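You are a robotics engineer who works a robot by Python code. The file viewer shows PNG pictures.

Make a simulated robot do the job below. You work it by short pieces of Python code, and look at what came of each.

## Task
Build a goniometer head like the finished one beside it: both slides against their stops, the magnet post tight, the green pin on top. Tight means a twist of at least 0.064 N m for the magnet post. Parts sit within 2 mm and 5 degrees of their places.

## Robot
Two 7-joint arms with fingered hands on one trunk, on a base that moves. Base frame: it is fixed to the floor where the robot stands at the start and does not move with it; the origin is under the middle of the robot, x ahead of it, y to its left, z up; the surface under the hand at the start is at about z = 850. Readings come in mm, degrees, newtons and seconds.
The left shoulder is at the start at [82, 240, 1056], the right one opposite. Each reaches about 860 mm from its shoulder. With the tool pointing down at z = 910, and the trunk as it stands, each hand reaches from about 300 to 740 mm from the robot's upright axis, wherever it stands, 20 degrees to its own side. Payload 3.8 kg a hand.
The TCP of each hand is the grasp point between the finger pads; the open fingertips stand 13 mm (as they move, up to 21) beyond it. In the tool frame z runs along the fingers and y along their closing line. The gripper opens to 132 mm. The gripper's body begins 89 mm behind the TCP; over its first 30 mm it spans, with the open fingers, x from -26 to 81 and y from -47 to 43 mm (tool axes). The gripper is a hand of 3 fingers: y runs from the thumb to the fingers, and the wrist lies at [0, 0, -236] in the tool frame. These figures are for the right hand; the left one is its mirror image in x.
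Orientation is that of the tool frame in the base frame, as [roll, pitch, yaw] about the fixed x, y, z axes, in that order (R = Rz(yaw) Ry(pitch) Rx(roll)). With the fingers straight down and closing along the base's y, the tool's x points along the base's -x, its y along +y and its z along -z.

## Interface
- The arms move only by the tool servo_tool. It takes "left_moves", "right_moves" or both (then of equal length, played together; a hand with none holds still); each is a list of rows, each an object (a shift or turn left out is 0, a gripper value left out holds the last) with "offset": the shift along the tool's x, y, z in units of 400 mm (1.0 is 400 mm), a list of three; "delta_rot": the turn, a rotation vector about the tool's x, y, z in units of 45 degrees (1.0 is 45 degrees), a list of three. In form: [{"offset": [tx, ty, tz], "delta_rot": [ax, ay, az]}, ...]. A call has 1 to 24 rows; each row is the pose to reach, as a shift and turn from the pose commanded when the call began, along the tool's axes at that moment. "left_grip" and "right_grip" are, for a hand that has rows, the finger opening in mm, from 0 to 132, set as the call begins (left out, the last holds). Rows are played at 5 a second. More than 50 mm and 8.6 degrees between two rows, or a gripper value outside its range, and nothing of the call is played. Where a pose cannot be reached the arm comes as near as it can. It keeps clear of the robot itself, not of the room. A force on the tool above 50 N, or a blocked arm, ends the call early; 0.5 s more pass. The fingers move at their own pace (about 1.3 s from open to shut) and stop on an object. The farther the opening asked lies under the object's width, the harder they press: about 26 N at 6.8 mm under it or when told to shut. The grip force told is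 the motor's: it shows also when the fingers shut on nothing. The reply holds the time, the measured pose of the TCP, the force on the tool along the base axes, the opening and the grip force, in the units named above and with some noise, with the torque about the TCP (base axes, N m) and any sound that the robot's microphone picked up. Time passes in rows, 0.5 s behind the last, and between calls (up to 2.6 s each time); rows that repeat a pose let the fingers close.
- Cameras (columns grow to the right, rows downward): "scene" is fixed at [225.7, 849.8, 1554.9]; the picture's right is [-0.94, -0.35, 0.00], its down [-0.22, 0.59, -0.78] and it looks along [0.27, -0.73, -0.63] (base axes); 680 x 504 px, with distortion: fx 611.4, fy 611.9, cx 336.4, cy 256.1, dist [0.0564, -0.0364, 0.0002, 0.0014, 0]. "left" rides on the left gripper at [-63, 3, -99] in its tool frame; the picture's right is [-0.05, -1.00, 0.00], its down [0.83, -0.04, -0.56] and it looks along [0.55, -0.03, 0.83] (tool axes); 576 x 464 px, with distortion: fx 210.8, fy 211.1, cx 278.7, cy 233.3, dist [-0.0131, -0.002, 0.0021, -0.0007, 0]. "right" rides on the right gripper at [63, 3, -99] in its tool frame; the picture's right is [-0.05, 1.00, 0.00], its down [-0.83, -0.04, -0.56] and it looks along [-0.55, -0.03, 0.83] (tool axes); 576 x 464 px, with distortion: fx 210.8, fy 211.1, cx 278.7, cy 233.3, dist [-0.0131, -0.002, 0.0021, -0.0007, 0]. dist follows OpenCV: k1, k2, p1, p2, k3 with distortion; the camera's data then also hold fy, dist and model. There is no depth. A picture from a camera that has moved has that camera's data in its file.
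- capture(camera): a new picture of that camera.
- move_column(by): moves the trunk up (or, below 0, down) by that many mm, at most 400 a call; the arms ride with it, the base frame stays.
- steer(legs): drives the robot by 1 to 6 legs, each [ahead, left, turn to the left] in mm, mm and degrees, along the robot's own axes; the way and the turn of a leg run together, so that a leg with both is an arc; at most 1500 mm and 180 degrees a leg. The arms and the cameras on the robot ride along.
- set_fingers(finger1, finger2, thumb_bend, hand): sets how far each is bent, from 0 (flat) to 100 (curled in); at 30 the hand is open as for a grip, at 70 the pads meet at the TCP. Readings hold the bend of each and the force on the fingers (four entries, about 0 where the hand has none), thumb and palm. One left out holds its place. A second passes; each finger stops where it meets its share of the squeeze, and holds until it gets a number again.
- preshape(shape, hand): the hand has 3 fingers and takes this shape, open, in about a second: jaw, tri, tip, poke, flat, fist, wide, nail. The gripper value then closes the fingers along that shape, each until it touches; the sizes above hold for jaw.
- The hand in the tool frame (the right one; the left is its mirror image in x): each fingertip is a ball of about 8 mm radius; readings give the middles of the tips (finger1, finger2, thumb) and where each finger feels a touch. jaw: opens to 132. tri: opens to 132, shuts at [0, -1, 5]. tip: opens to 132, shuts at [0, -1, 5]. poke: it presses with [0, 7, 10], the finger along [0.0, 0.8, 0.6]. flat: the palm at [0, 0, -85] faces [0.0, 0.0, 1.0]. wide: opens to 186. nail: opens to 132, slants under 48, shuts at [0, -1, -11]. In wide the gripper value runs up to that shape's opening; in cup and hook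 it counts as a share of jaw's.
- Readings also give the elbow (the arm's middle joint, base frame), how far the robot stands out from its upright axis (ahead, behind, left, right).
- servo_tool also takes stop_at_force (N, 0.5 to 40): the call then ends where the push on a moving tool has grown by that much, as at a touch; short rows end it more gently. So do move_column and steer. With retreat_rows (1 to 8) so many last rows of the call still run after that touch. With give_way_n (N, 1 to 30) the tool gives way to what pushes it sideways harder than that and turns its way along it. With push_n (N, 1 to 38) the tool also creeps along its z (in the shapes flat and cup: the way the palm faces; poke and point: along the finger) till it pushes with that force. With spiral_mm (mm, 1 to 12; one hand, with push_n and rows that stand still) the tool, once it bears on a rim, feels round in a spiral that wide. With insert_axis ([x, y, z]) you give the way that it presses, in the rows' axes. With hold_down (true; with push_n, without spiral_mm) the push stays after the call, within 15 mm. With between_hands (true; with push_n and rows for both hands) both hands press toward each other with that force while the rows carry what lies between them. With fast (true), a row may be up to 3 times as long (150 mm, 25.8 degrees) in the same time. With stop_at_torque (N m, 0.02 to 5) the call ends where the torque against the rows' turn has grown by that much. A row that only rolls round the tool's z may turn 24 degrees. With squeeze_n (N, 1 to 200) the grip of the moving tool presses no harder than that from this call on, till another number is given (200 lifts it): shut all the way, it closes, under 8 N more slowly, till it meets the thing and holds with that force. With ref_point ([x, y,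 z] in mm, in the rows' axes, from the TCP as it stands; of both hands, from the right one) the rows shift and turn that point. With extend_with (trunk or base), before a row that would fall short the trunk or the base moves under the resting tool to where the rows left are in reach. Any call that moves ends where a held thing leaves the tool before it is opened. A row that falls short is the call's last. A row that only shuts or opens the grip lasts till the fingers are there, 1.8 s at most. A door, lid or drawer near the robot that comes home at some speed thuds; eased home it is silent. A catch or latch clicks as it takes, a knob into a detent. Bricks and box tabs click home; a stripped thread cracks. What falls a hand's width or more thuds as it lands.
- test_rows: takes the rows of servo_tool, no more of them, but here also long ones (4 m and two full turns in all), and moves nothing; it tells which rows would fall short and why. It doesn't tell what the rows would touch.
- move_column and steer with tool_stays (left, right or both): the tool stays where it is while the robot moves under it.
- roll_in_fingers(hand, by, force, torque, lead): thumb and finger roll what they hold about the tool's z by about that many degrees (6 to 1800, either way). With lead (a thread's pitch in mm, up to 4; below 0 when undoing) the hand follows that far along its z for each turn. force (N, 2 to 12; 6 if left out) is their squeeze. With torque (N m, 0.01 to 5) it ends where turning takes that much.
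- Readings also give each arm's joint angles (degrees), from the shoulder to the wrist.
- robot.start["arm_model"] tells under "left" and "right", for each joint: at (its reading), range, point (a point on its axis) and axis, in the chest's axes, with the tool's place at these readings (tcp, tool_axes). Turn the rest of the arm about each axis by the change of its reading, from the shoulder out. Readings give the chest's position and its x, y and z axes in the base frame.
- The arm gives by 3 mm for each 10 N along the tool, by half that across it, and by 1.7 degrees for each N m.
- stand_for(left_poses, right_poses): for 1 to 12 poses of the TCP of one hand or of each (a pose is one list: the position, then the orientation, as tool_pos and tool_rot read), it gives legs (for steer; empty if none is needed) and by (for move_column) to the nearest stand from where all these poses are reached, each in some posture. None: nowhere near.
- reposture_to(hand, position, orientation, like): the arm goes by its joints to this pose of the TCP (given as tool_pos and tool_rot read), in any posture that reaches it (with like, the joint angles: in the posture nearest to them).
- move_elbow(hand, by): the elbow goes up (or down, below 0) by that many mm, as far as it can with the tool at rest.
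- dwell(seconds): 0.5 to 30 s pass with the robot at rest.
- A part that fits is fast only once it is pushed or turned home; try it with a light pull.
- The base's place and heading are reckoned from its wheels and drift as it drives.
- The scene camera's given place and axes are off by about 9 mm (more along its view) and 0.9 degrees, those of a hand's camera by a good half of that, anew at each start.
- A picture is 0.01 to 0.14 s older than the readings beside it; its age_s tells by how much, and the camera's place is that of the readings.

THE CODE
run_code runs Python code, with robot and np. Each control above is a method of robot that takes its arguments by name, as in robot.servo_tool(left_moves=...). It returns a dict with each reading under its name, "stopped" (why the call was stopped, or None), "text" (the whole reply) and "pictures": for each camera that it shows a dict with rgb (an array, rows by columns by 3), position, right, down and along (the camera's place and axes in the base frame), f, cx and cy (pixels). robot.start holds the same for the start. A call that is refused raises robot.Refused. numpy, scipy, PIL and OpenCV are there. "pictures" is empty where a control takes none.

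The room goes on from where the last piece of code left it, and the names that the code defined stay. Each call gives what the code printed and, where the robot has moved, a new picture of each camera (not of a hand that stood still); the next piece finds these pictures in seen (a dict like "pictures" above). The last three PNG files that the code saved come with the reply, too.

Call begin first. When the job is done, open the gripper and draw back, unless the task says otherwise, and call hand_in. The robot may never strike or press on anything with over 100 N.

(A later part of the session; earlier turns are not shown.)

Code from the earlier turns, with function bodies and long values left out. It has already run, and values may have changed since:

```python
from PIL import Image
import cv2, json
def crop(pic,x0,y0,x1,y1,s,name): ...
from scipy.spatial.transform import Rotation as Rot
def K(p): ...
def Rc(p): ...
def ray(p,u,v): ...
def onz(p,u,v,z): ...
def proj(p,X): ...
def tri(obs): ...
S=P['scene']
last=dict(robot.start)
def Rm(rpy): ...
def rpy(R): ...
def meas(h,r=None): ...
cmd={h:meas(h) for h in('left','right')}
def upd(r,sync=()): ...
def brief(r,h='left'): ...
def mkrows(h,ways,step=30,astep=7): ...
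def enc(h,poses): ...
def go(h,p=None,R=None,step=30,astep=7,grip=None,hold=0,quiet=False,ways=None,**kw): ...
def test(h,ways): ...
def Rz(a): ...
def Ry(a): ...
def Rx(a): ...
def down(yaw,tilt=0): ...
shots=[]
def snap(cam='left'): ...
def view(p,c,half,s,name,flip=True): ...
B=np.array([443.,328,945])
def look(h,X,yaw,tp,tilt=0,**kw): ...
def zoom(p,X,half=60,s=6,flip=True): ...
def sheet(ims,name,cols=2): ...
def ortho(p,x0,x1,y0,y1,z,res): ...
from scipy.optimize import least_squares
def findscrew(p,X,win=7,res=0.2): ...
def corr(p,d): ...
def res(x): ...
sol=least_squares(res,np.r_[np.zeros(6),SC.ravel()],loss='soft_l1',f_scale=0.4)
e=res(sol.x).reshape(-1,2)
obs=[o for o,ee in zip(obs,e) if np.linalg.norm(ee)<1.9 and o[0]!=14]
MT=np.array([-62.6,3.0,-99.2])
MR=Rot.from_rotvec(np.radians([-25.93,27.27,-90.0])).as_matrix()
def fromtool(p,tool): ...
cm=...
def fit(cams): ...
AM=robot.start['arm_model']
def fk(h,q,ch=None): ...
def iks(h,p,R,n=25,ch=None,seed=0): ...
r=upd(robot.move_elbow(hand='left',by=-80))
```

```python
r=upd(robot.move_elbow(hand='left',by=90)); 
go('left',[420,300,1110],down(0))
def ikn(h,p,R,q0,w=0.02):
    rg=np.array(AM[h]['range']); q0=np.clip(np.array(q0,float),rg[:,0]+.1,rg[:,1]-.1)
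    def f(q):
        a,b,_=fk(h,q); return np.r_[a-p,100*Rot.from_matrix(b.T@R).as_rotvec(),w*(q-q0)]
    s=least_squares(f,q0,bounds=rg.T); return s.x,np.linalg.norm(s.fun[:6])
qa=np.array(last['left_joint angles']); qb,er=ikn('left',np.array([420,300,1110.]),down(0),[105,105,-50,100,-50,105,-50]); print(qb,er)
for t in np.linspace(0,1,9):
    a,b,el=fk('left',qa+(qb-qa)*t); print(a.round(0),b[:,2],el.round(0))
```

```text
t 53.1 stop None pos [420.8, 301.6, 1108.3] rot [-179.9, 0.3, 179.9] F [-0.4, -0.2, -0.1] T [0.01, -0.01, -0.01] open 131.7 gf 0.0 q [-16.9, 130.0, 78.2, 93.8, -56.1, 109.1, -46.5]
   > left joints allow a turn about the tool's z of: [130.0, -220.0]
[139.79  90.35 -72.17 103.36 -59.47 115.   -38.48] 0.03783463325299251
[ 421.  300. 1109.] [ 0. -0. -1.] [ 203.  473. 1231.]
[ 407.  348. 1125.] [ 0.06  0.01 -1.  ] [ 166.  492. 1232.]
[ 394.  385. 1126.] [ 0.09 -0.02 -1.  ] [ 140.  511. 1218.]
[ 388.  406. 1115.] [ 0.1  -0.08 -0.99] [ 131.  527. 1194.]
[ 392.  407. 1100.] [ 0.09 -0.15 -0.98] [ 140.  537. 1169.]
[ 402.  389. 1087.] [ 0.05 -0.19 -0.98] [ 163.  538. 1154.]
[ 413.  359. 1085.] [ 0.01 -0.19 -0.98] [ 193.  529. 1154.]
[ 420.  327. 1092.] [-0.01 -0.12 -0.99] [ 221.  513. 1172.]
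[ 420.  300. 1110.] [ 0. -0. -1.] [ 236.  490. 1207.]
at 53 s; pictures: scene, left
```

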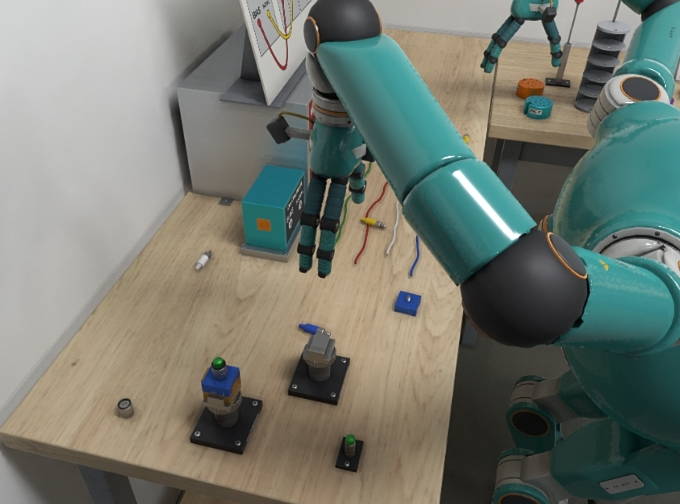

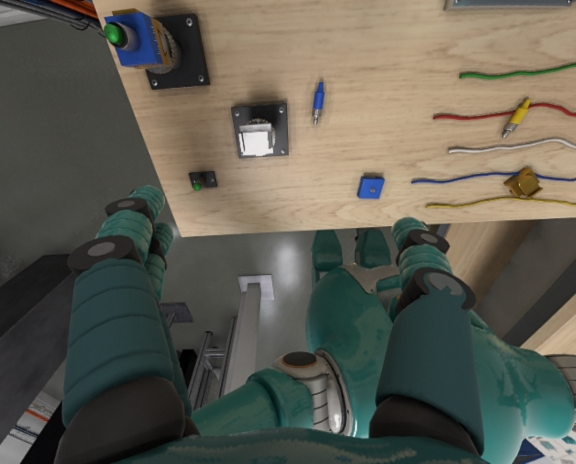

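```python
qb,er=ikn('left',np.array([420,280,1080.]),down(0),[130,90,-65,105,-60,105,-40]); print(qb,er)
r=upd(robot.reposture_to(hand='left',position=[420,280,1080],orientation=[180,0,180],like=qb.tolist())); brief(r)
cmd['left']=(np.array([420,280,1080.]),down(0))
for yaw in(-28,62):
    test('left',[([400,100,1000],down(0)),([378,-127,960],down(yaw)),([378,-127,865],down(yaw))])
```

```text
[132.11  89.24 -66.43 108.37 -60.57 111.68 -34.  ] 0.0025258399279944567
t 58.7 stop None pos [419.9, 280.5, 1080.2] rot [-179.8, 0.3, -180.0] F [-0.3, 0.0, 0.0] T [0.02, 0.0, -0.01] open 131.7 gf 0.0 q [137.0, 90.1, -72.1, 108.5, -59.8, 110.1, -34.9]
every row is in reach
left fingertips at the last pose, as now bent (base frame): [[423.0, -67.0, 860.0], [402.0, -56.0, 860.0], [343.0, -193.0, 861.0]]
every row is in reach
left fingertips at the last pose, as now bent (base frame): [[318.0, -82.0, 860.0], [307.0, -103.0, 860.0], [444.0, -162.0, 861.0]]
at 59 s; pictures: scene, left
```

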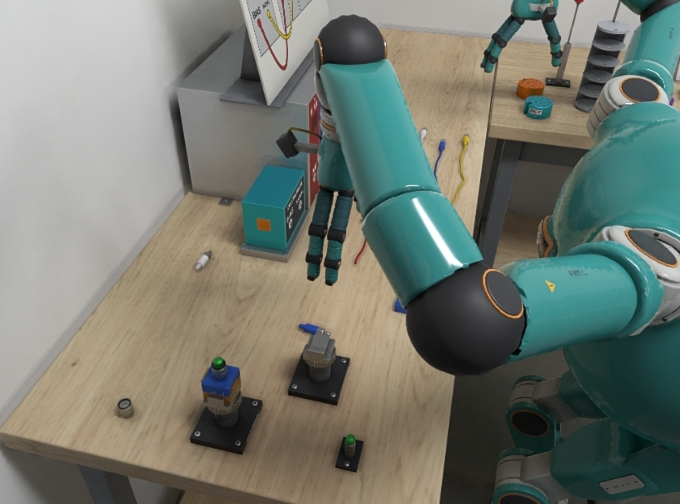

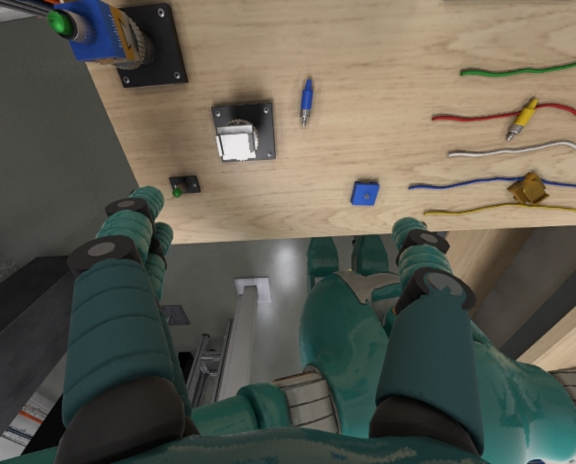

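```python
def snap(cam='left',wait=0.8,say=False):
    if wait: upd(robot.dwell(seconds=wait))
    p=dict(robot.capture(camera=cam)['pictures'][cam]); p['cam']=cam
    if cam!='scene': p['tool']=meas(cam); p['cmd']=cmd[cam]
    shots.append(p)
    if cam!='scene':
        tp,tR=p['tool']; print('shot',len(shots)-1,tp,'err',tp-cmd[cam][0],'mount',tR.T@(p['position']-tp),np.degrees(Rot.from_matrix(tR.T@Rc(p)).as_rotvec()))
    return p
B=np.array([433.,328.5,935])
n0=len(shots)
go('left',[433,320,1010],down(7),quiet=True)
for yaw,tp,tilt in((7,[0,0,25],0),(7,[-15,0,-5],0),(-45,[0,0,35],0),(-83,[-10,0,10],0),(-83,[-10,0,0],30),(-83,[0,0,35],0),(7,[0,0,35],0),(52,[0,0,35],0),(97,[-15,0,10],0),(97,[-35,0,0],0),(142,[0,0,35],0),(187,[-10,0,10],0)):
    r=look('left',B,yaw,tp,tilt,quiet=True); snap()
print(last['left_joint angles'])
sheet([zoom(p,B-[0,0,10],70,3) for p in shots[n0:]],'a.png',4)
```

```text
shot 16 [432.4 328.4 959.4] err [-0.6 -0.1 -0.6] mount [-62.33   2.04 -99.61] [-25.9   27.21 -90.04]
shot 17 [417.8 326.2 929.1] err [-0.31 -0.47 -0.9 ] mount [-61.88   2.5  -99.11] [-25.86  27.25 -89.96]
shot 18 [432.7 328.9 969.8] err [-0.3  0.4 -0.2] mount [-62.93   3.11 -98.9 ] [-25.82  27.37 -89.97]
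shot 19 [431.1 338.9 944.9] err [-0.68  0.47 -0.1 ] mount [-64.21   3.04 -99.31] [-25.93  27.32 -90.06]
shot 20 [432.6 337.1 940.2] err [0.66 0.   0.2 ] mount [-63.57   3.1  -99.89] [-25.92  27.26 -89.92]
shot 21 [432.2 328.8 969.8] err [-0.8  0.3 -0.2] mount [-63.46   4.34 -98.87] [-25.7   27.42 -90.18]
shot 22 [434.  327.7 971.3] err [ 1.  -0.8  1.3] mount [-62.4    4.13 -98.21] [-25.84  27.22 -90.13]
shot 23 [434.1 327.6 971.7] err [ 1.1 -0.9  1.7] mount [-62.38   3.45 -98.1 ] [-25.97  27.27 -89.98]
shot 24 [435.5 314.  945.4] err [0.67 0.39 0.4 ] mount [-61.43   4.94 -98.71] [-25.86  27.18 -90.05]
shot 25 [438.  292.7 934.2] err [ 0.73 -1.06 -0.8 ] mount [ -63.23    3.11 -100.3 ] [-25.91  27.24 -89.99]
shot 26 [432.9 328.8 969.7] err [-0.1  0.3 -0.3] mount [-62.12   3.29 -99.51] [-25.72  27.19 -90.08]
shot 27 [444.  329.7 944.1] err [ 1.07 -0.02 -0.9 ] mount [ -62.8     2.65 -100.49] [-25.89  27.26 -89.98]
[128.1, 97.8, -88.5, 115.4, -71.6, 90.4, 141.5]
at 88 s; pictures: scene, left, a.png
```

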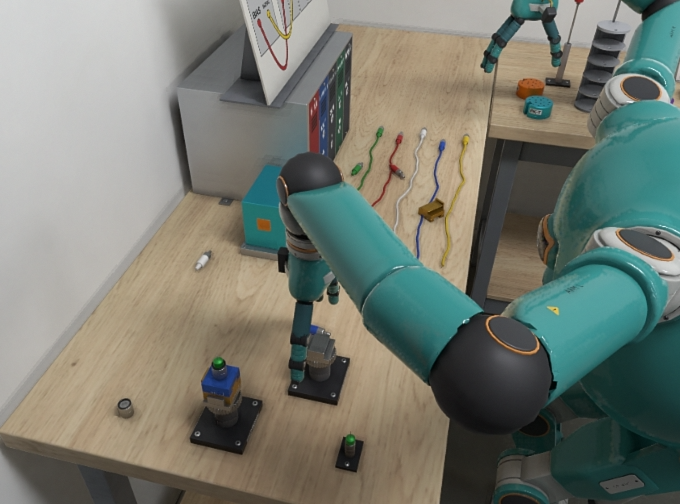

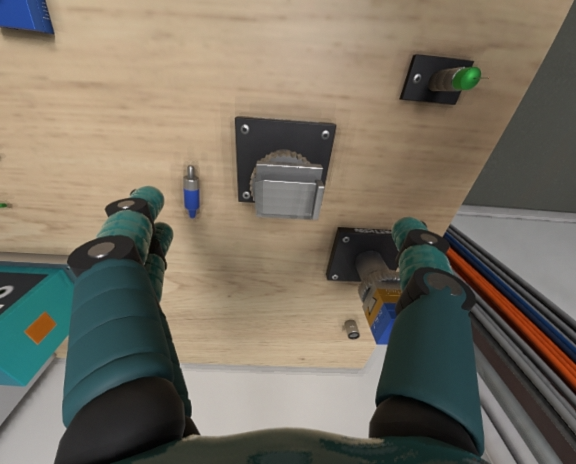

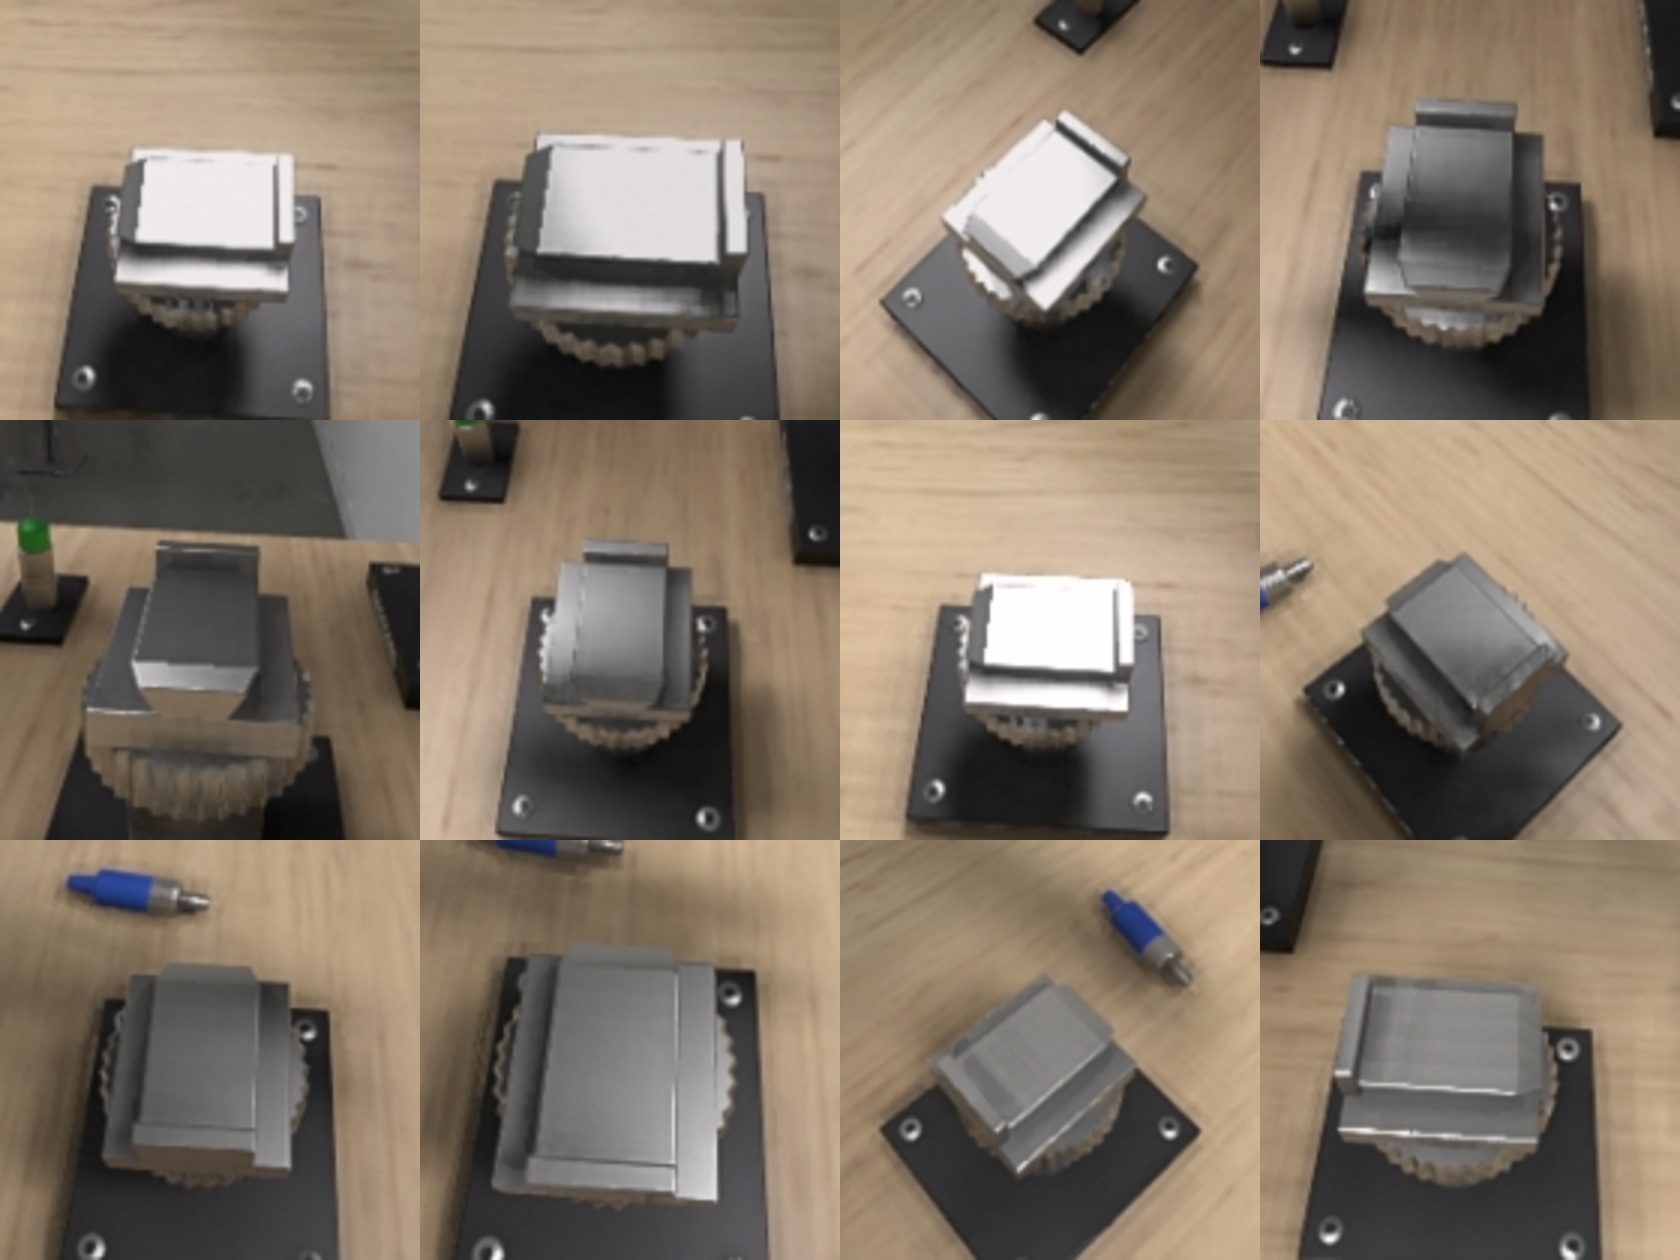

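```python
d0=sol.x[:6]; SC=sol.x[6:].reshape(-1,3)
for i in range(16,28):
    q=corr(shots[i],d0)
    for k,X in enumerate(SC):
        f=findscrew(q,X,win=2.5)
        if f is not None and f[1]>0.68 and np.linalg.norm(f[0]-proj(q,X)[0])<3: obs.append((i,k,f[0]))
allobs=list(obs)
MT=np.array([-62.7,3.2,-99.3]); MR=Rot.from_rotvec(np.radians([-25.87,27.27,-90.02])).as_matrix()
def camtool(p):
    R=Rc(p)@MR.T; return p['position']-R@MT,R
def avgpose(ps,w):
    w=np.array(w,float)/sum(w); return sum(a*p[0] for a,p in zip(w,ps)),Rot.from_matrix([p[1] for p in ps]).mean(w).as_matrix()
obs=[o for o in allobs if o[0]>=16]; print(len(obs))
for w in((1,0,0),(0,1,0),(0,0,1),(1,1,0),(1,1,1)):
    print(w); fit({i:fromtool(shots[i],avgpose([camtool(shots[i]),shots[i]['tool'],shots[i]['cmd']],w)) for i in range(16,28)})
```

```text
45
(1, 0, 0)
[-1.29 -2.12 -1.07 -0.3  -0.45  0.41] [432.72 329.01 860.22] 0.5712948866662662
[(-0.5, -0.8), (-0.0, 0.0), (0.0, -0.5), (0.4, 0.2), (0.1, 0.0), (0.5, 0.9), (1.2, 1.5), (-0.2, 0.0), (0.7, -0.3), (-1.5, 1.2), (-0.1, 0.4), (-0.4, -0.3)]
(0, 1, 0)
[-1.53 -3.07  0.28 -0.67 -0.26 -0.  ] [432.95 329.16 862.08] 0.5402542167724736
[(-0.1, -0.7), (0.1, 0.5), (0.1, -0.8), (0.1, -0.6), (-0.0, 0.0), (0.1, 0.2), (-0.6, 0.9), (-0.9, -0.2), (-1.0, 0.3), (0.5, -1.1), (0.4, 0.5), (0.3, 0.2)]
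(0, 0, 1)
[-2.17 -1.42  0.98 -0.45  0.42 -0.91] [432.71 329.16 864.86] 0.46307354953877544
[(-0.6, 0.2), (0.7, 0.8), (-0.4, -0.2), (0.9, -0.1), (-0.3, 0.1), (-0.0, -0.0), (0.1, -0.3), (0.1, -0.1), (0.1, -0.6), (1.2, -0.2), (-0.2, 0.1), (-0.1, 0.2)]
(1, 1, 0)
[-1.48 -2.83 -0.06 -0.54 -0.32  0.15] [432.87 329.08 861.3 ] 0.42715464230812605
[(-0.3, -0.7), (0.0, 0.2), (0.1, -0.7), (0.2, -0.2), (0.1, 0.0), (0.3, 0.5), (0.3, 1.2), (-0.5, -0.1), (0.0, -0.0), (-0.3, -0.0), (0.1, 0.4), (-0.0, -0.0)]
(1, 1, 1)
[-1.68 -2.41  0.39 -0.52 -0.09 -0.19] [432.81 329.1  862.58] 0.33762578379713276
[(-0.4, -0.4), (0.2, 0.4), (-0.1, -0.5), (0.4, -0.2), (-0.1, 0.1), (0.2, 0.3), (0.2, 0.7), (-0.3, -0.1), (0.0, -0.2), (0.1, -0.1), (0.0, 0.3), (-0.0, 0.0)]
at 88 s; pictures: none, as the robot has not moved
```

```python
for i in range(14): shots[i]['cmd']=(np.array(cm[i][0],float),cm[i][1])
def bestpose(p,w=(1,1,1.3)): return avgpose([camtool(p),p['tool'],p['cmd']],w)
obs=allobs
ids=sorted(set(o[0] for o in obs)); base_c={i:fromtool(shots[i],bestpose(shots[i])) for i in ids}
def res(x):
    d=x[:6];X=x[6:30].reshape(-1,3);dd=x[30:].reshape(-1,6)
    cs={i:corr(base_c[i],d+dd[n]) for n,i in enumerate(ids)}
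    return np.concatenate([(proj(cs[i],X[k])[0]-uv)/0.25 for i,k,uv in obs]+[(dd/np.array([.45]*3+[.08]*3)).ravel(),d/np.array([4,4,4,.5,.5,.5])])
so=least_squares(res,np.r_[d0,SC.ravel(),np.zeros(6*len(ids))],loss='soft_l1',f_scale=1.5)
dL=so.x[:6]; SC=so.x[6:30].reshape(-1,3); print(dL,SC); print(np.sqrt(np.diag(np.linalg.inv(so.jac.T@so.jac)))[:9])
cams={i:corr(base_c[i],dL+so.x[30:].reshape(-1,6)[n]) for n,i in enumerate(ids)}
def cam(p,w=(1,1,1.3)): return corr(fromtool(p,bestpose(p,w)),dL)
from scipy.spatial import ConvexHull
def box(x0,x1,y0,y1,z0,z1): return np.array([[x,y,z] for z in(z0,z1) for x,y in((x0,y0),(x1,y0),(x1,y1),(x0,y1))],float)
BE=[(0,1),(1,2),(2,3),(3,0),(4,5),(5,6),(6,7),(7,4),(0,4),(1,5),(2,6),(3,7)]
def cyl(r,z0,z1,n=16): return np.array([[r*np.cos(a),r*np.sin(a),z] for z in(z0,z1) for a in np.arange(n)*2*np.pi/n])
def prism(y0,y1,s0,s1):
    # sections (wb,wt,z0,z1)
    return np.array([[-s0[0]/2,y0,s0[2]],[s0[0]/2,y0,s0[2]],[s1[0]/2,y1,s1[2]],[-s1[0]/2,y1,s1[2]],[-s0[1]/2,y0,s0[3]],[s0[1]/2,y0,s0[3]],[s1[1]/2,y1,s1[3]],[-s1[1]/2,y1,s1[3]]])
def place(parts,t,R): return [(V@R.T+t,E) for V,E in parts]
def basemodel(g):
    zs=g['zs'];h=g['W']/2;L=g['L']/2
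    parts=[(box(-g['px']/2,g['px']/2,-g['py']/2,g['py']/2,g['z0']-zs,g['z1']-zs),BE),(cyl(22.5,-17,-7.5),[]),(cyl(14,g['z1']-zs,-15),[]),
      (box(-h,h,-L,g['L2'],-g['hb'],0),BE[4:]),
      (prism(-L+g['ln'],g['ys'],(g['wb'],g['wt'],0,g['hr']),(g['wb'],g['wt'],0,g['hr'])),[(4,5),(5,6),(7,4)]),
      (prism(-L,-L+g['ln'],(g['wnb'],g['wnt'],0,g['hn']),(g['wb'],g['wt'],0,g['hr'])),[(4,5),(5,6),(7,4),(0,4),(1,5)]),
      (box(-g['ws']/2,g['ws']/2,g['ys'],g['ys2'],0,g['hs']),BE[4:])]
    return place(parts,np.array([g['x'],g['y'],zs]),Rz(g['yaw']))
def samples(parts,p,ds=2.0,minlen=3):
    eqs=[ConvexHull(V).equations for V,E in parts]; o=np.array(p['position']); out=[]
    for a,(V,E) in enumerate(parts):
        for (i,j) in E:
            Ln=np.linalg.norm(V[j]-V[i])
            if Ln<minlen: continue
            n=int(min(14,max(2,Ln/ds)))
            for t in (np.arange(n)+1)/(n+1): out.append((a,i,j,t))
    X=np.array([parts[a][0][i]*(1-t)+parts[a][0][j]*t for a,i,j,t in out]); vis=np.ones(len(X),bool)
    for eq in eqs:
        num=-(eq[:,:3]@o+eq[:,3]+0.05); den=(X-o)@eq[:,:3].T
        with np.errstate(all='ignore'): tt=num/den
        tin=np.where(den<0,tt,-1e9).max(1); tout=np.where(den>0,tt,1e9).min(1)
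        vis&=~((tin<tout)&(tin<1)&(tout>0))
    return [s for s,v in zip(out,vis) if v]
def pts(parts,S):
    A=np.array([parts[a][0][i] for a,i,j,t in S]);Bq=np.array([parts[a][0][j] for a,i,j,t in S]);t=np.array([s[3] for s in S])[:,None]
    return A*(1-t)+Bq*t,(Bq-A)/np.linalg.norm(Bq-A,axis=1,keepdims=True)
from PIL import ImageDraw
def overlay(p,parts,X,half=60,s=6,extra=None):
    c=proj(p,X)[0]; x0,y0=int(round(c[0]-half)),int(round(c[1]-half))
    im=Image.fromarray(p['rgb']).crop((x0,y0,x0+2*half,y0+2*half)).resize((2*half*s,2*half*s),Image.BICUBIC); d=ImageDraw.Draw(im)
    if parts:
        for u,v in proj(p,pts(parts,samples(parts,p,1.5))[0]):
            x,y=(u-x0+.5)*s,(v-y0+.5)*s; d.ellipse((x-1.2,y-1.2,x+1.2,y+1.2),fill=(255,0,0))
    if extra is not None:
        for u,v in proj(p,extra):
            x,y=(u-x0+.5)*s,(v-y0+.5)*s; d.ellipse((x-1.2,y-1.2,x+1.2,y+1.2),fill=(0,255,255))
    return im.rotate(180)
c0=SC[:4].mean(0)
G=dict(x=c0[0],y=c0[1],yaw=7,zs=928,W=36,L=36,L2=18,px=70,py=78,z0=852,z1=860,hb=7,ln=5,ys=18,ys2=21,wb=14,wt=21,hr=7,wnb=12,wnt=18,hn=5.5,ws=21,hs=11)
sheet([overlay(cams[i],basemodel(G),B-[0,0,5],65,4) for i in(4,20,17,25,27,19)],'a.png',3)
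```

```text
[-1.88 -2.   -1.6  -0.61  0.07 -0.36] [[456.68 364.13 862.24]
 [464.34 300.47 861.85]
 [408.57 294.04 862.  ]
 [401.09 357.65 861.66]
 [543.52 479.68 862.16]
 [551.3  416.42 862.17]
 [495.58 409.83 862.3 ]
 [487.92 473.24 862.08]]
[0.26 0.54 0.66 0.07 0.08 0.09 0.14 0.15 0.81]
at 88 s; pictures: a.png
```

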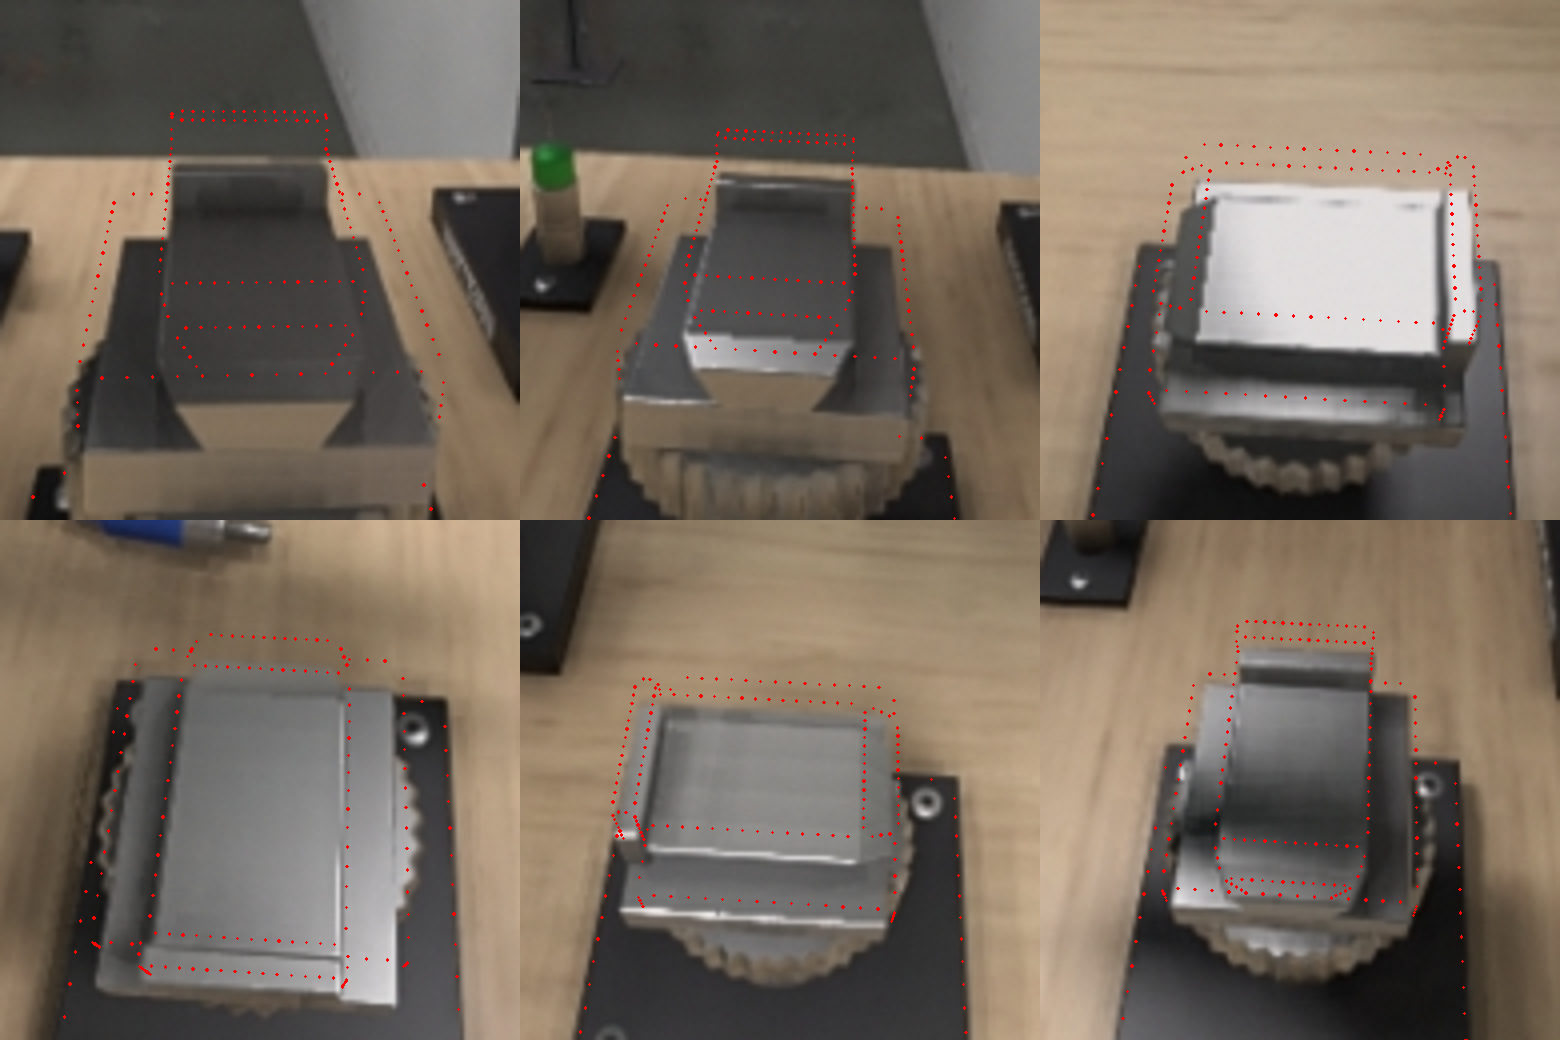

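```python
def fproj(p,X):
    c=(X-np.array(p['position']))@Rc(p); n=c[:,:2]/c[:,2:]; r2=(n**2).sum(1); k1,k2,p1,p2,_=p['dist']; f=1+k1*r2+k2*r2*r2
    return np.stack([p['f']*(n[:,0]*f+2*p1*n[:,0]*n[:,1]+p2*(r2+2*n[:,0]**2))+p['cx'],p['fy']*(n[:,1]*f+p1*(r2+2*n[:,1]**2)+2*p2*n[:,0]*n[:,1])+p['cy']],1)
def search(p,parts,rng,thr=5,maskf=True):
    S=samples(parts,p)
    if not S: return [],np.zeros((0,2)),np.zeros((0,2))
    X,T=pts(parts,S); uv=fproj(p,X); t=fproj(p,X+T*0.1)-uv; t/=np.linalg.norm(t,axis=1,keepdims=True); n=np.stack([-t[:,1],t[:,0]],1)
    ss=np.arange(-rng-.5,rng+.51,0.125); img=p['rgb'].astype('f4'); prof=0
    for a in(-1,-.5,0,.5,1):
        q=uv[:,None]+n[:,None]*ss[None,:,None]+t[:,None]*a
        prof=prof+cv2.remap(img,q[...,0].astype('f4'),q[...,1].astype('f4'),cv2.INTER_CUBIC)/5
    g=np.linalg.norm(prof[:,8:]-prof[:,:-8],axis=2)/np.sqrt(3); s2=ss[4:-4]
    gw=g*np.exp(-0.5*(s2/(rng*0.9))**2); 
    ismax=np.zeros_like(g,bool); ismax[:,1:-1]=(g[:,1:-1]>=g[:,2:])&(g[:,1:-1]>=g[:,:-2])
    k=np.where(ismax,gw,0).argmax(1); ar=np.arange(len(k))
    ok=ismax[ar,k]&(g[ar,k]>thr)&(uv[:,0]>4)&(uv[:,0]<p['rgb'].shape[1]-4)&(uv[:,1]>4)&(uv[:,1]<p['rgb'].shape[0]-4)
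    if maskf:
        teal=((prof[...,1]>prof[...,0]*1.25+3)&(prof[...,1]>prof[...,2]*0.85)).any(1); ok&=~teal
    return [s for s,o in zip(S,ok) if o],(uv+n*s2[k][:,None])[ok],n[ok]
def efit(model,g,free,views,rngs=(3,2,1.5,1.2),camsig=None,prior=None,verbose=True):
    g=dict(g); nv=len(views); dd=np.zeros((nv,6))
    for rng in rngs:
        parts=model(g); ms=[search(corr(v,dd[n]),parts,rng) for n,v in enumerate(views)]
        x0=np.array([g[k] for k in free],float)
        def res(x):
            gg=dict(g); gg.update(zip(free,x)); parts=model(gg); out=[]
            d=x[len(free):].reshape(-1,6) if camsig else dd
            for n,(v,(S,uv,nn)) in enumerate(zip(views,ms)):
                if len(S): out.append(((fproj(corr(v,d[n]),pts(parts,S)[0])-uv)*nn).sum(1)/0.4)
            if camsig: out.append((d/np.array([camsig[0]]*3+[camsig[1]]*3)).ravel())
            out.append((x[:len(free)]-x0)/3)
            if prior: out.append(np.array([(gg[k]-m)/s for k,(m,s) in prior.items()]))
            return np.concatenate(out)
        s=least_squares(res,np.r_[x0,dd.ravel()] if camsig else x0,loss='cauchy' if rng<2 else 'soft_l1',f_scale=1.0,max_nfev=12)
        g.update(zip(free,s.x[:len(free)].tolist()))
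        if camsig: dd=s.x[len(free):].reshape(-1,6)
    sd=np.sqrt(np.diag(np.linalg.pinv(s.jac.T@s.jac)))
    if verbose: print(' '.join('%s=%.2f(%.2f)'%(k,g[k],e) for k,e in zip(free,sd)),'n',len(s.fun),'med px',round(float(np.median(np.abs(s.fun))*.4),2))
    return g,dd
import time; t0=time.time()
G.update(zs=920,W=35,L=35,L2=20)
vi=[2,3,4,9,10,11,16,17,18,19,20,23,24,25,26,27]
G,_=efit(basemodel,G,['x','y','yaw','zs','W','L','L2','px','py','z0','z1'],[cams[i] for i in vi],rngs=(4,3))
G,dd=efit(basemodel,G,list(G),[cams[i] for i in vi],rngs=(2.5,1.5))
print(time.time()-t0)
sheet([overlay(cams[i],basemodel(G),B-[0,0,12],60,4) for i in(4,20,17,25,27,19)],'a.png',3)
```

```text
x=432.76(0.01) y=329.51(0.02) yaw=6.79(0.03) zs=919.20(0.03) W=35.80(0.04) L=36.91(0.05) L2=21.32(0.04) px=71.79(0.05) py=79.45(0.05) z0=857.70(0.47) z1=860.67(0.08) n 3071 med px 0.39
x=432.76(0.01) y=329.17(0.03) yaw=6.76(0.03) zs=918.83(0.05) W=35.80(0.04) L=35.98(0.07) L2=21.76(0.05) px=72.01(0.05) py=79.90(0.06) z0=858.91(0.29) z1=860.37(0.11) hb=6.99(3.00) ln=4.77(0.04) ys=18.37(0.04) ys2=21.68(0.04) wb=14.00(3.00) wt=21.84(0.04) hr=7.19(0.07) wnb=12.05(0.31) wnt=17.84(0.19) hn=6.12(0.10) ws=21.78(0.07) hs=11.63(0.07) n 2950 med px 0.24
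4.067246198654175
at 88 s; pictures: a.png
```

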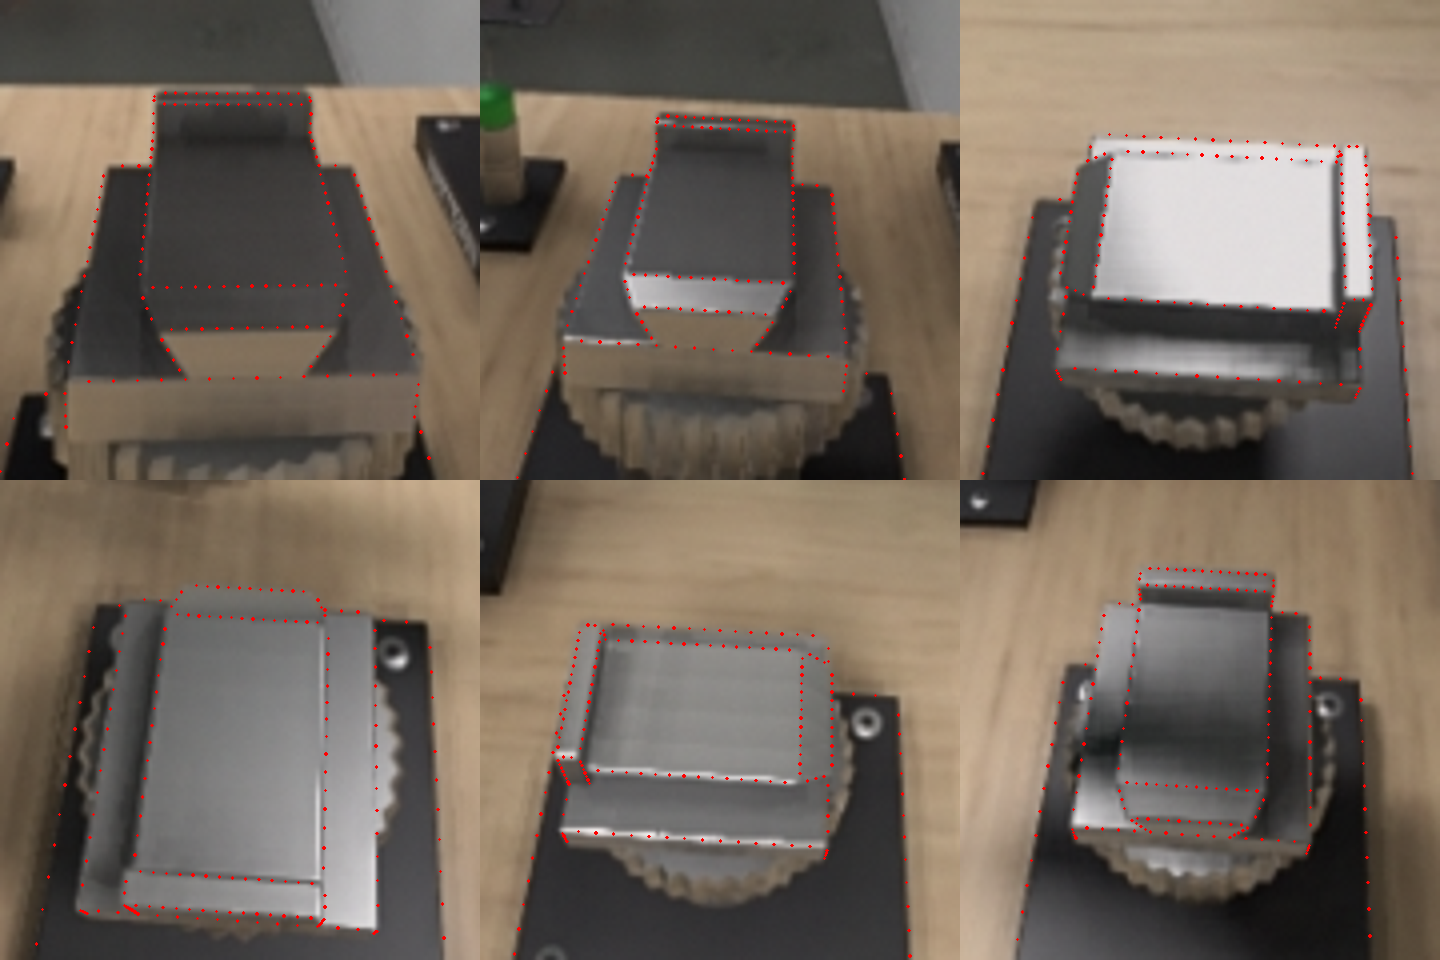

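```python
print('crate front',[onz(shots[15],u,v,850).round(0) for u,v in((170,316),(325,299),(335,294),(408,290))])
print('scene',[onz(S,u,v,850).round(0) for u,v in((313,208),(349,135),(290,261),(308,217))])
go('left',[420,280,1010],down(100),quiet=True)
go('left',[400,120,1000],down(10),quiet=True)
Br=np.array([378.,-127,865])
go('left',[370,-127,960],down(-28)); a=snap()
sheet([zoom(a,Br,50,8)],'a.png',1)
```

```text
crate front [array([ 650., -370.,  850.]), array([612., -53., 850.]), array([599., -35., 850.]), array([595., 102., 850.])]
scene [array([625., -95., 850.]), array([ 660., -413.,  850.]), array([601.,  76., 850.]), array([623., -63., 850.])]
t 96.0 stop None pos [369.7, -127.0, 959.5] rot [180.0, 0.0, 151.9] F [-0.8, -0.2, -0.6] T [0.0, -0.01, -0.08] open 131.7 gf 0.0 q [136.5, 24.0, -74.5, 92.7, -71.2, 90.9, -19.0]
   > left joints allow a turn about the tool's z of: [150.0, -210.0]
shot 28 [ 369.2 -126.9  959.4] err [-0.8  0.1 -0.6] mount [-64.1    3.46 -99.19] [-26.01  27.2  -90.02]
at 97 s; pictures: scene, left, a.png
```

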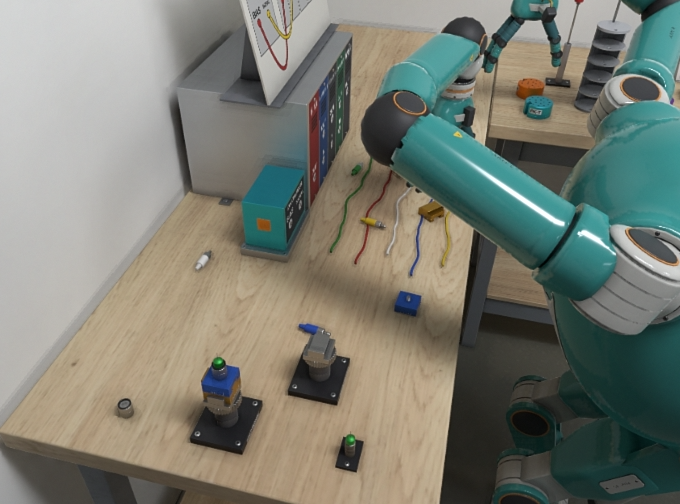

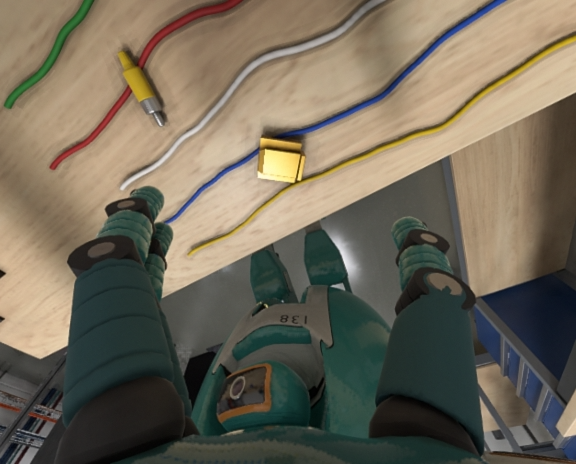

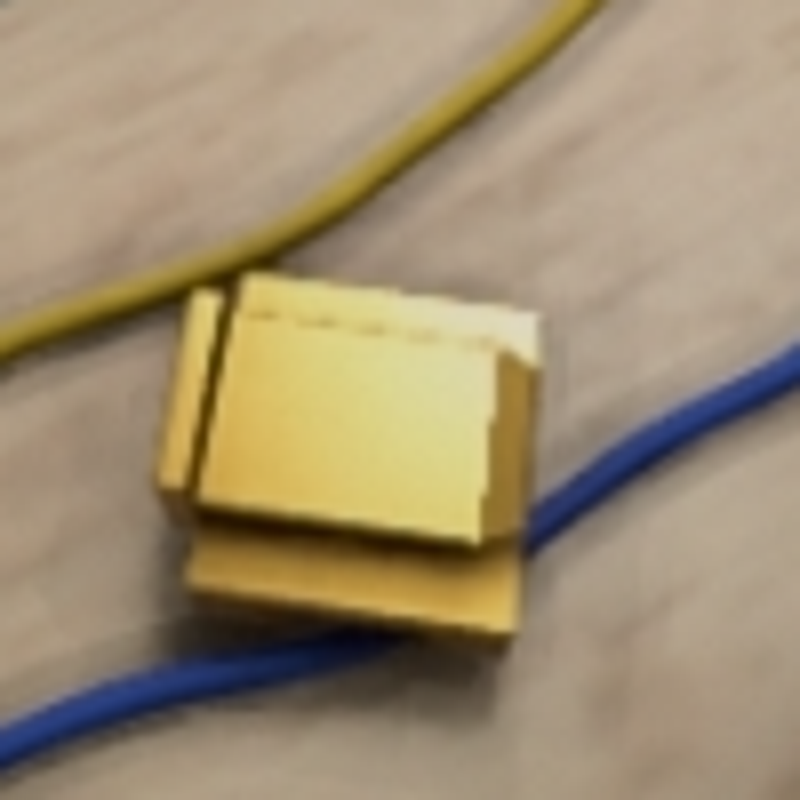

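```python
Br=onz(cam(shots[28]),281,164,872); print(Br); Br[2]=865
n0=len(shots)
for yaw,tp,tilt in((-30,[-15,0,25],0),(-30,[-10,0,30],25),(-75,[-10,0,35],0),(-30,[0,0,60],0),(15,[-10,0,35],0),(60,[-10,0,35],0),(105,[-10,0,35],0)):
    r=look('left',Br,yaw,tp,tilt,quiet=True); snap()
print(last['left_joint angles'])
sheet([zoom(cam(p),Br,45,4) for p in shots[n0:]],'a.png',4)
```

```text
[ 380.3  -132.01  872.  ]
shot 29 [ 367.6 -125.8  890. ] err [ 0.29 -1.29  0.  ] mount [ -61.65    2.22 -100.3 ] [-25.88  27.32 -90.05]
shot 30 [ 382.  -133.6  895.3] err [-1.43  0.22 -1.12] mount [-62.89   3.08 -99.57] [-25.94  27.26 -90.02]
shot 31 [ 377.1 -122.6  900.6] err [-0.61 -0.25  0.6 ] mount [-62.52   4.29 -99.11] [-25.96  27.33 -90.06]
shot 32 [ 380.5 -132.   923.8] err [ 0.2   0.01 -1.2 ] mount [-62.24   2.72 -99.91] [-25.85  27.24 -89.97]
shot 33 [ 371.5 -134.9  899.7] err [ 0.86 -0.3  -0.3 ] mount [-60.12   3.18 -99.81] [-26.02  27.31 -90.14]
shot 34 [ 375.9 -141.2  900.2] err [ 0.6  -0.53  0.2 ] mount [-63.67   3.45 -99.61] [-25.8   27.29 -90.17]
shot 35 [ 383.2 -141.7  898.8] err [ 0.31 -0.03 -1.2 ] mount [-61.43   3.38 -99.51] [-25.85  27.18 -90.04]
[141.9, 21.4, -90.2, 90.5, -66.4, 76.2, 109.8]
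at 114 s; pictures: scene, left, a.png
```

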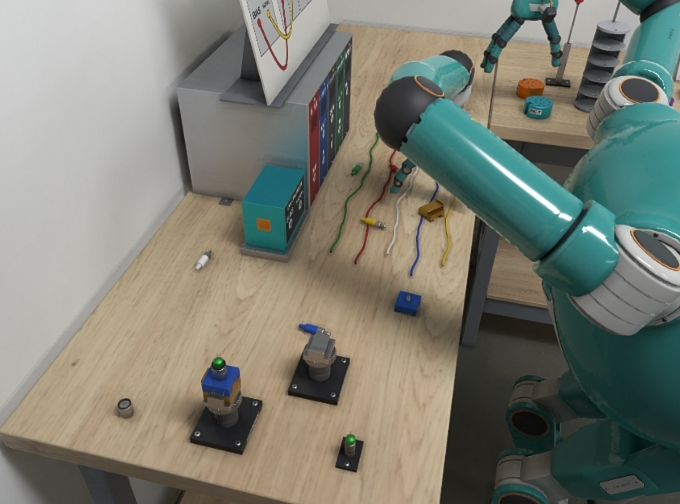

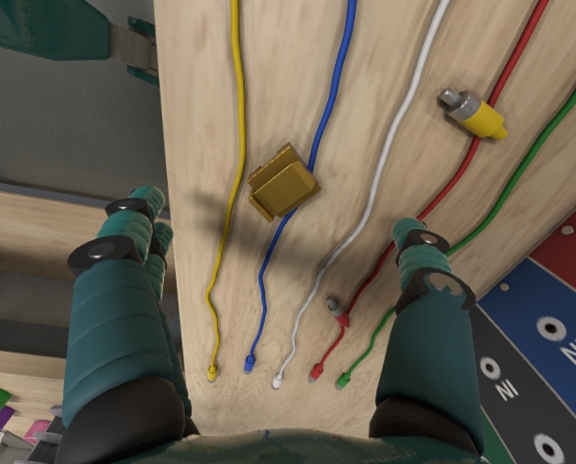

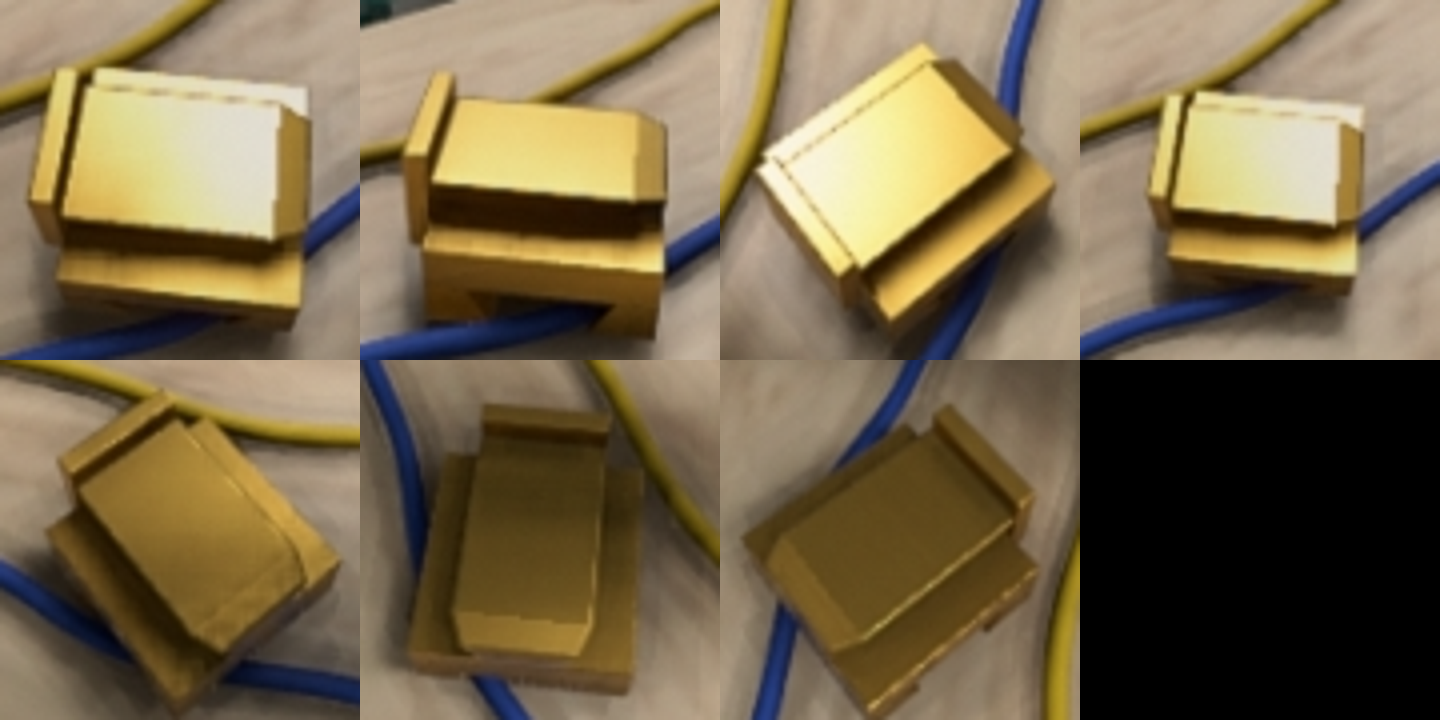

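```python
def body(g):
    h=g['W']/2;L=g['L']/2;H=g['H'];gh=g['gh'];gb=g['gb']/2;gt=g['gt']/2
    top=box(-h,h,-L,L,gh,H)
    def leg(s): return np.array([[-h,s*L,0],[h,s*L,0],[h,s*gb,0],[-h,s*gb,0],[-h,s*L,gh],[h,s*L,gh],[h,s*gt,gh],[-h,s*gt,gh]],float)
    LE=[(0,1),(1,2),(3,0),(0,4),(1,5),(2,6),(3,7)]
    return [(top,BE[4:]),(leg(1),LE),(leg(-1),LE),(box(-h,h,-gt,gt,gh,gh+1),[(1,2),(3,0)])]
def poseR(g): return Rz(g['yaw'])@Ry(g.get('pitch',0))@Rx(g.get('roll',0))
def brasslocal(g):
    L=g['L']/2;H=g['H']
    return body(g)+[(prism(-L+g['ln'],g['ys'],(g['wb'],g['wt'],H,H+g['hr']),(g['wb'],g['wt'],H,H+g['hr'])),[(4,5),(5,6),(7,4)]),
      (prism(-L,-L+g['ln'],(g['wnb'],g['wnt'],H,H+g['hn']),(g['wb'],g['wt'],H,H+g['hr'])),[(4,5),(5,6),(7,4),(0,4),(1,5)]),
      (box(-g['ws']/2,g['ws']/2,g['ys'],g['ys2'],H+g['sb'],H+g['hs']),BE)]
def brassmodel(g): return place(brasslocal(g),np.array([g['x'],g['y'],g['z']]),poseR(g))
GB=dict(x=380.3,y=-131.5,z=852,yaw=147.5,W=36,L=36,H=13,gh=7.6,gb=16,gt=24,ln=4.8,ys=18.3,ys2=21.6,wb=14,wt=21.8,hr=7.2,wnb=12,wnt=17.8,hn=6.1,ws=21.8,hs=11.6,sb=0)
vs=[cam(p) for p in shots[28:36]]
GB,_=efit(brassmodel,GB,['x','y','z','yaw'],vs,rngs=(5,4,3))
GB,dd=efit(brassmodel,GB,['x','y','z','yaw','W','L','H','gh','gb','gt','ys','ys2','wt','hr','hs','ws','sb'],vs,rngs=(2.5,2,1.5),camsig=(0.4,0.08))
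sheet([overlay(corr(v,d),brassmodel(GB),Br,45,4) for v,d in zip(vs,dd)],'a.png',4)
print(dd)
```

```text
x=381.07(0.02) y=-129.74(0.02) z=851.44(0.05) yaw=147.25(0.08) n 1372 med px 0.53
x=380.89(0.30) y=-129.61(0.22) z=849.95(0.70) yaw=147.32(0.08) W=35.73(0.15) L=35.67(0.15) H=15.02(0.21) gh=7.48(0.22) gb=15.74(0.56) gt=21.73(0.63) ys=18.11(0.09) ys2=21.55(0.11) wt=21.72(0.11) hr=7.15(0.11) hs=11.50(0.16) ws=21.65(0.14) sb=8.23(0.70) n 1351 med px 0.21
[[ 0.09  0.05  1.47 -0.09 -0.    0.05]
 [-0.35 -0.75  0.88 -0.52 -0.01 -0.02]
 [-0.11  0.27 -0.16 -0.04  0.   -0.01]
 [ 0.35 -2.94 -0.07 -1.33  0.02  0.02]
 [-0.1  -0.17  0.66 -0.04 -0.02  0.01]
 [ 0.06 -0.16 -0.27 -0.04 -0.02 -0.  ]
 [-1.12  0.15  0.11 -0.07 -0.02 -0.02]
 [-0.04  0.16 -0.15  0.01 -0.03 -0.06]]
at 114 s; pictures: a.png
```

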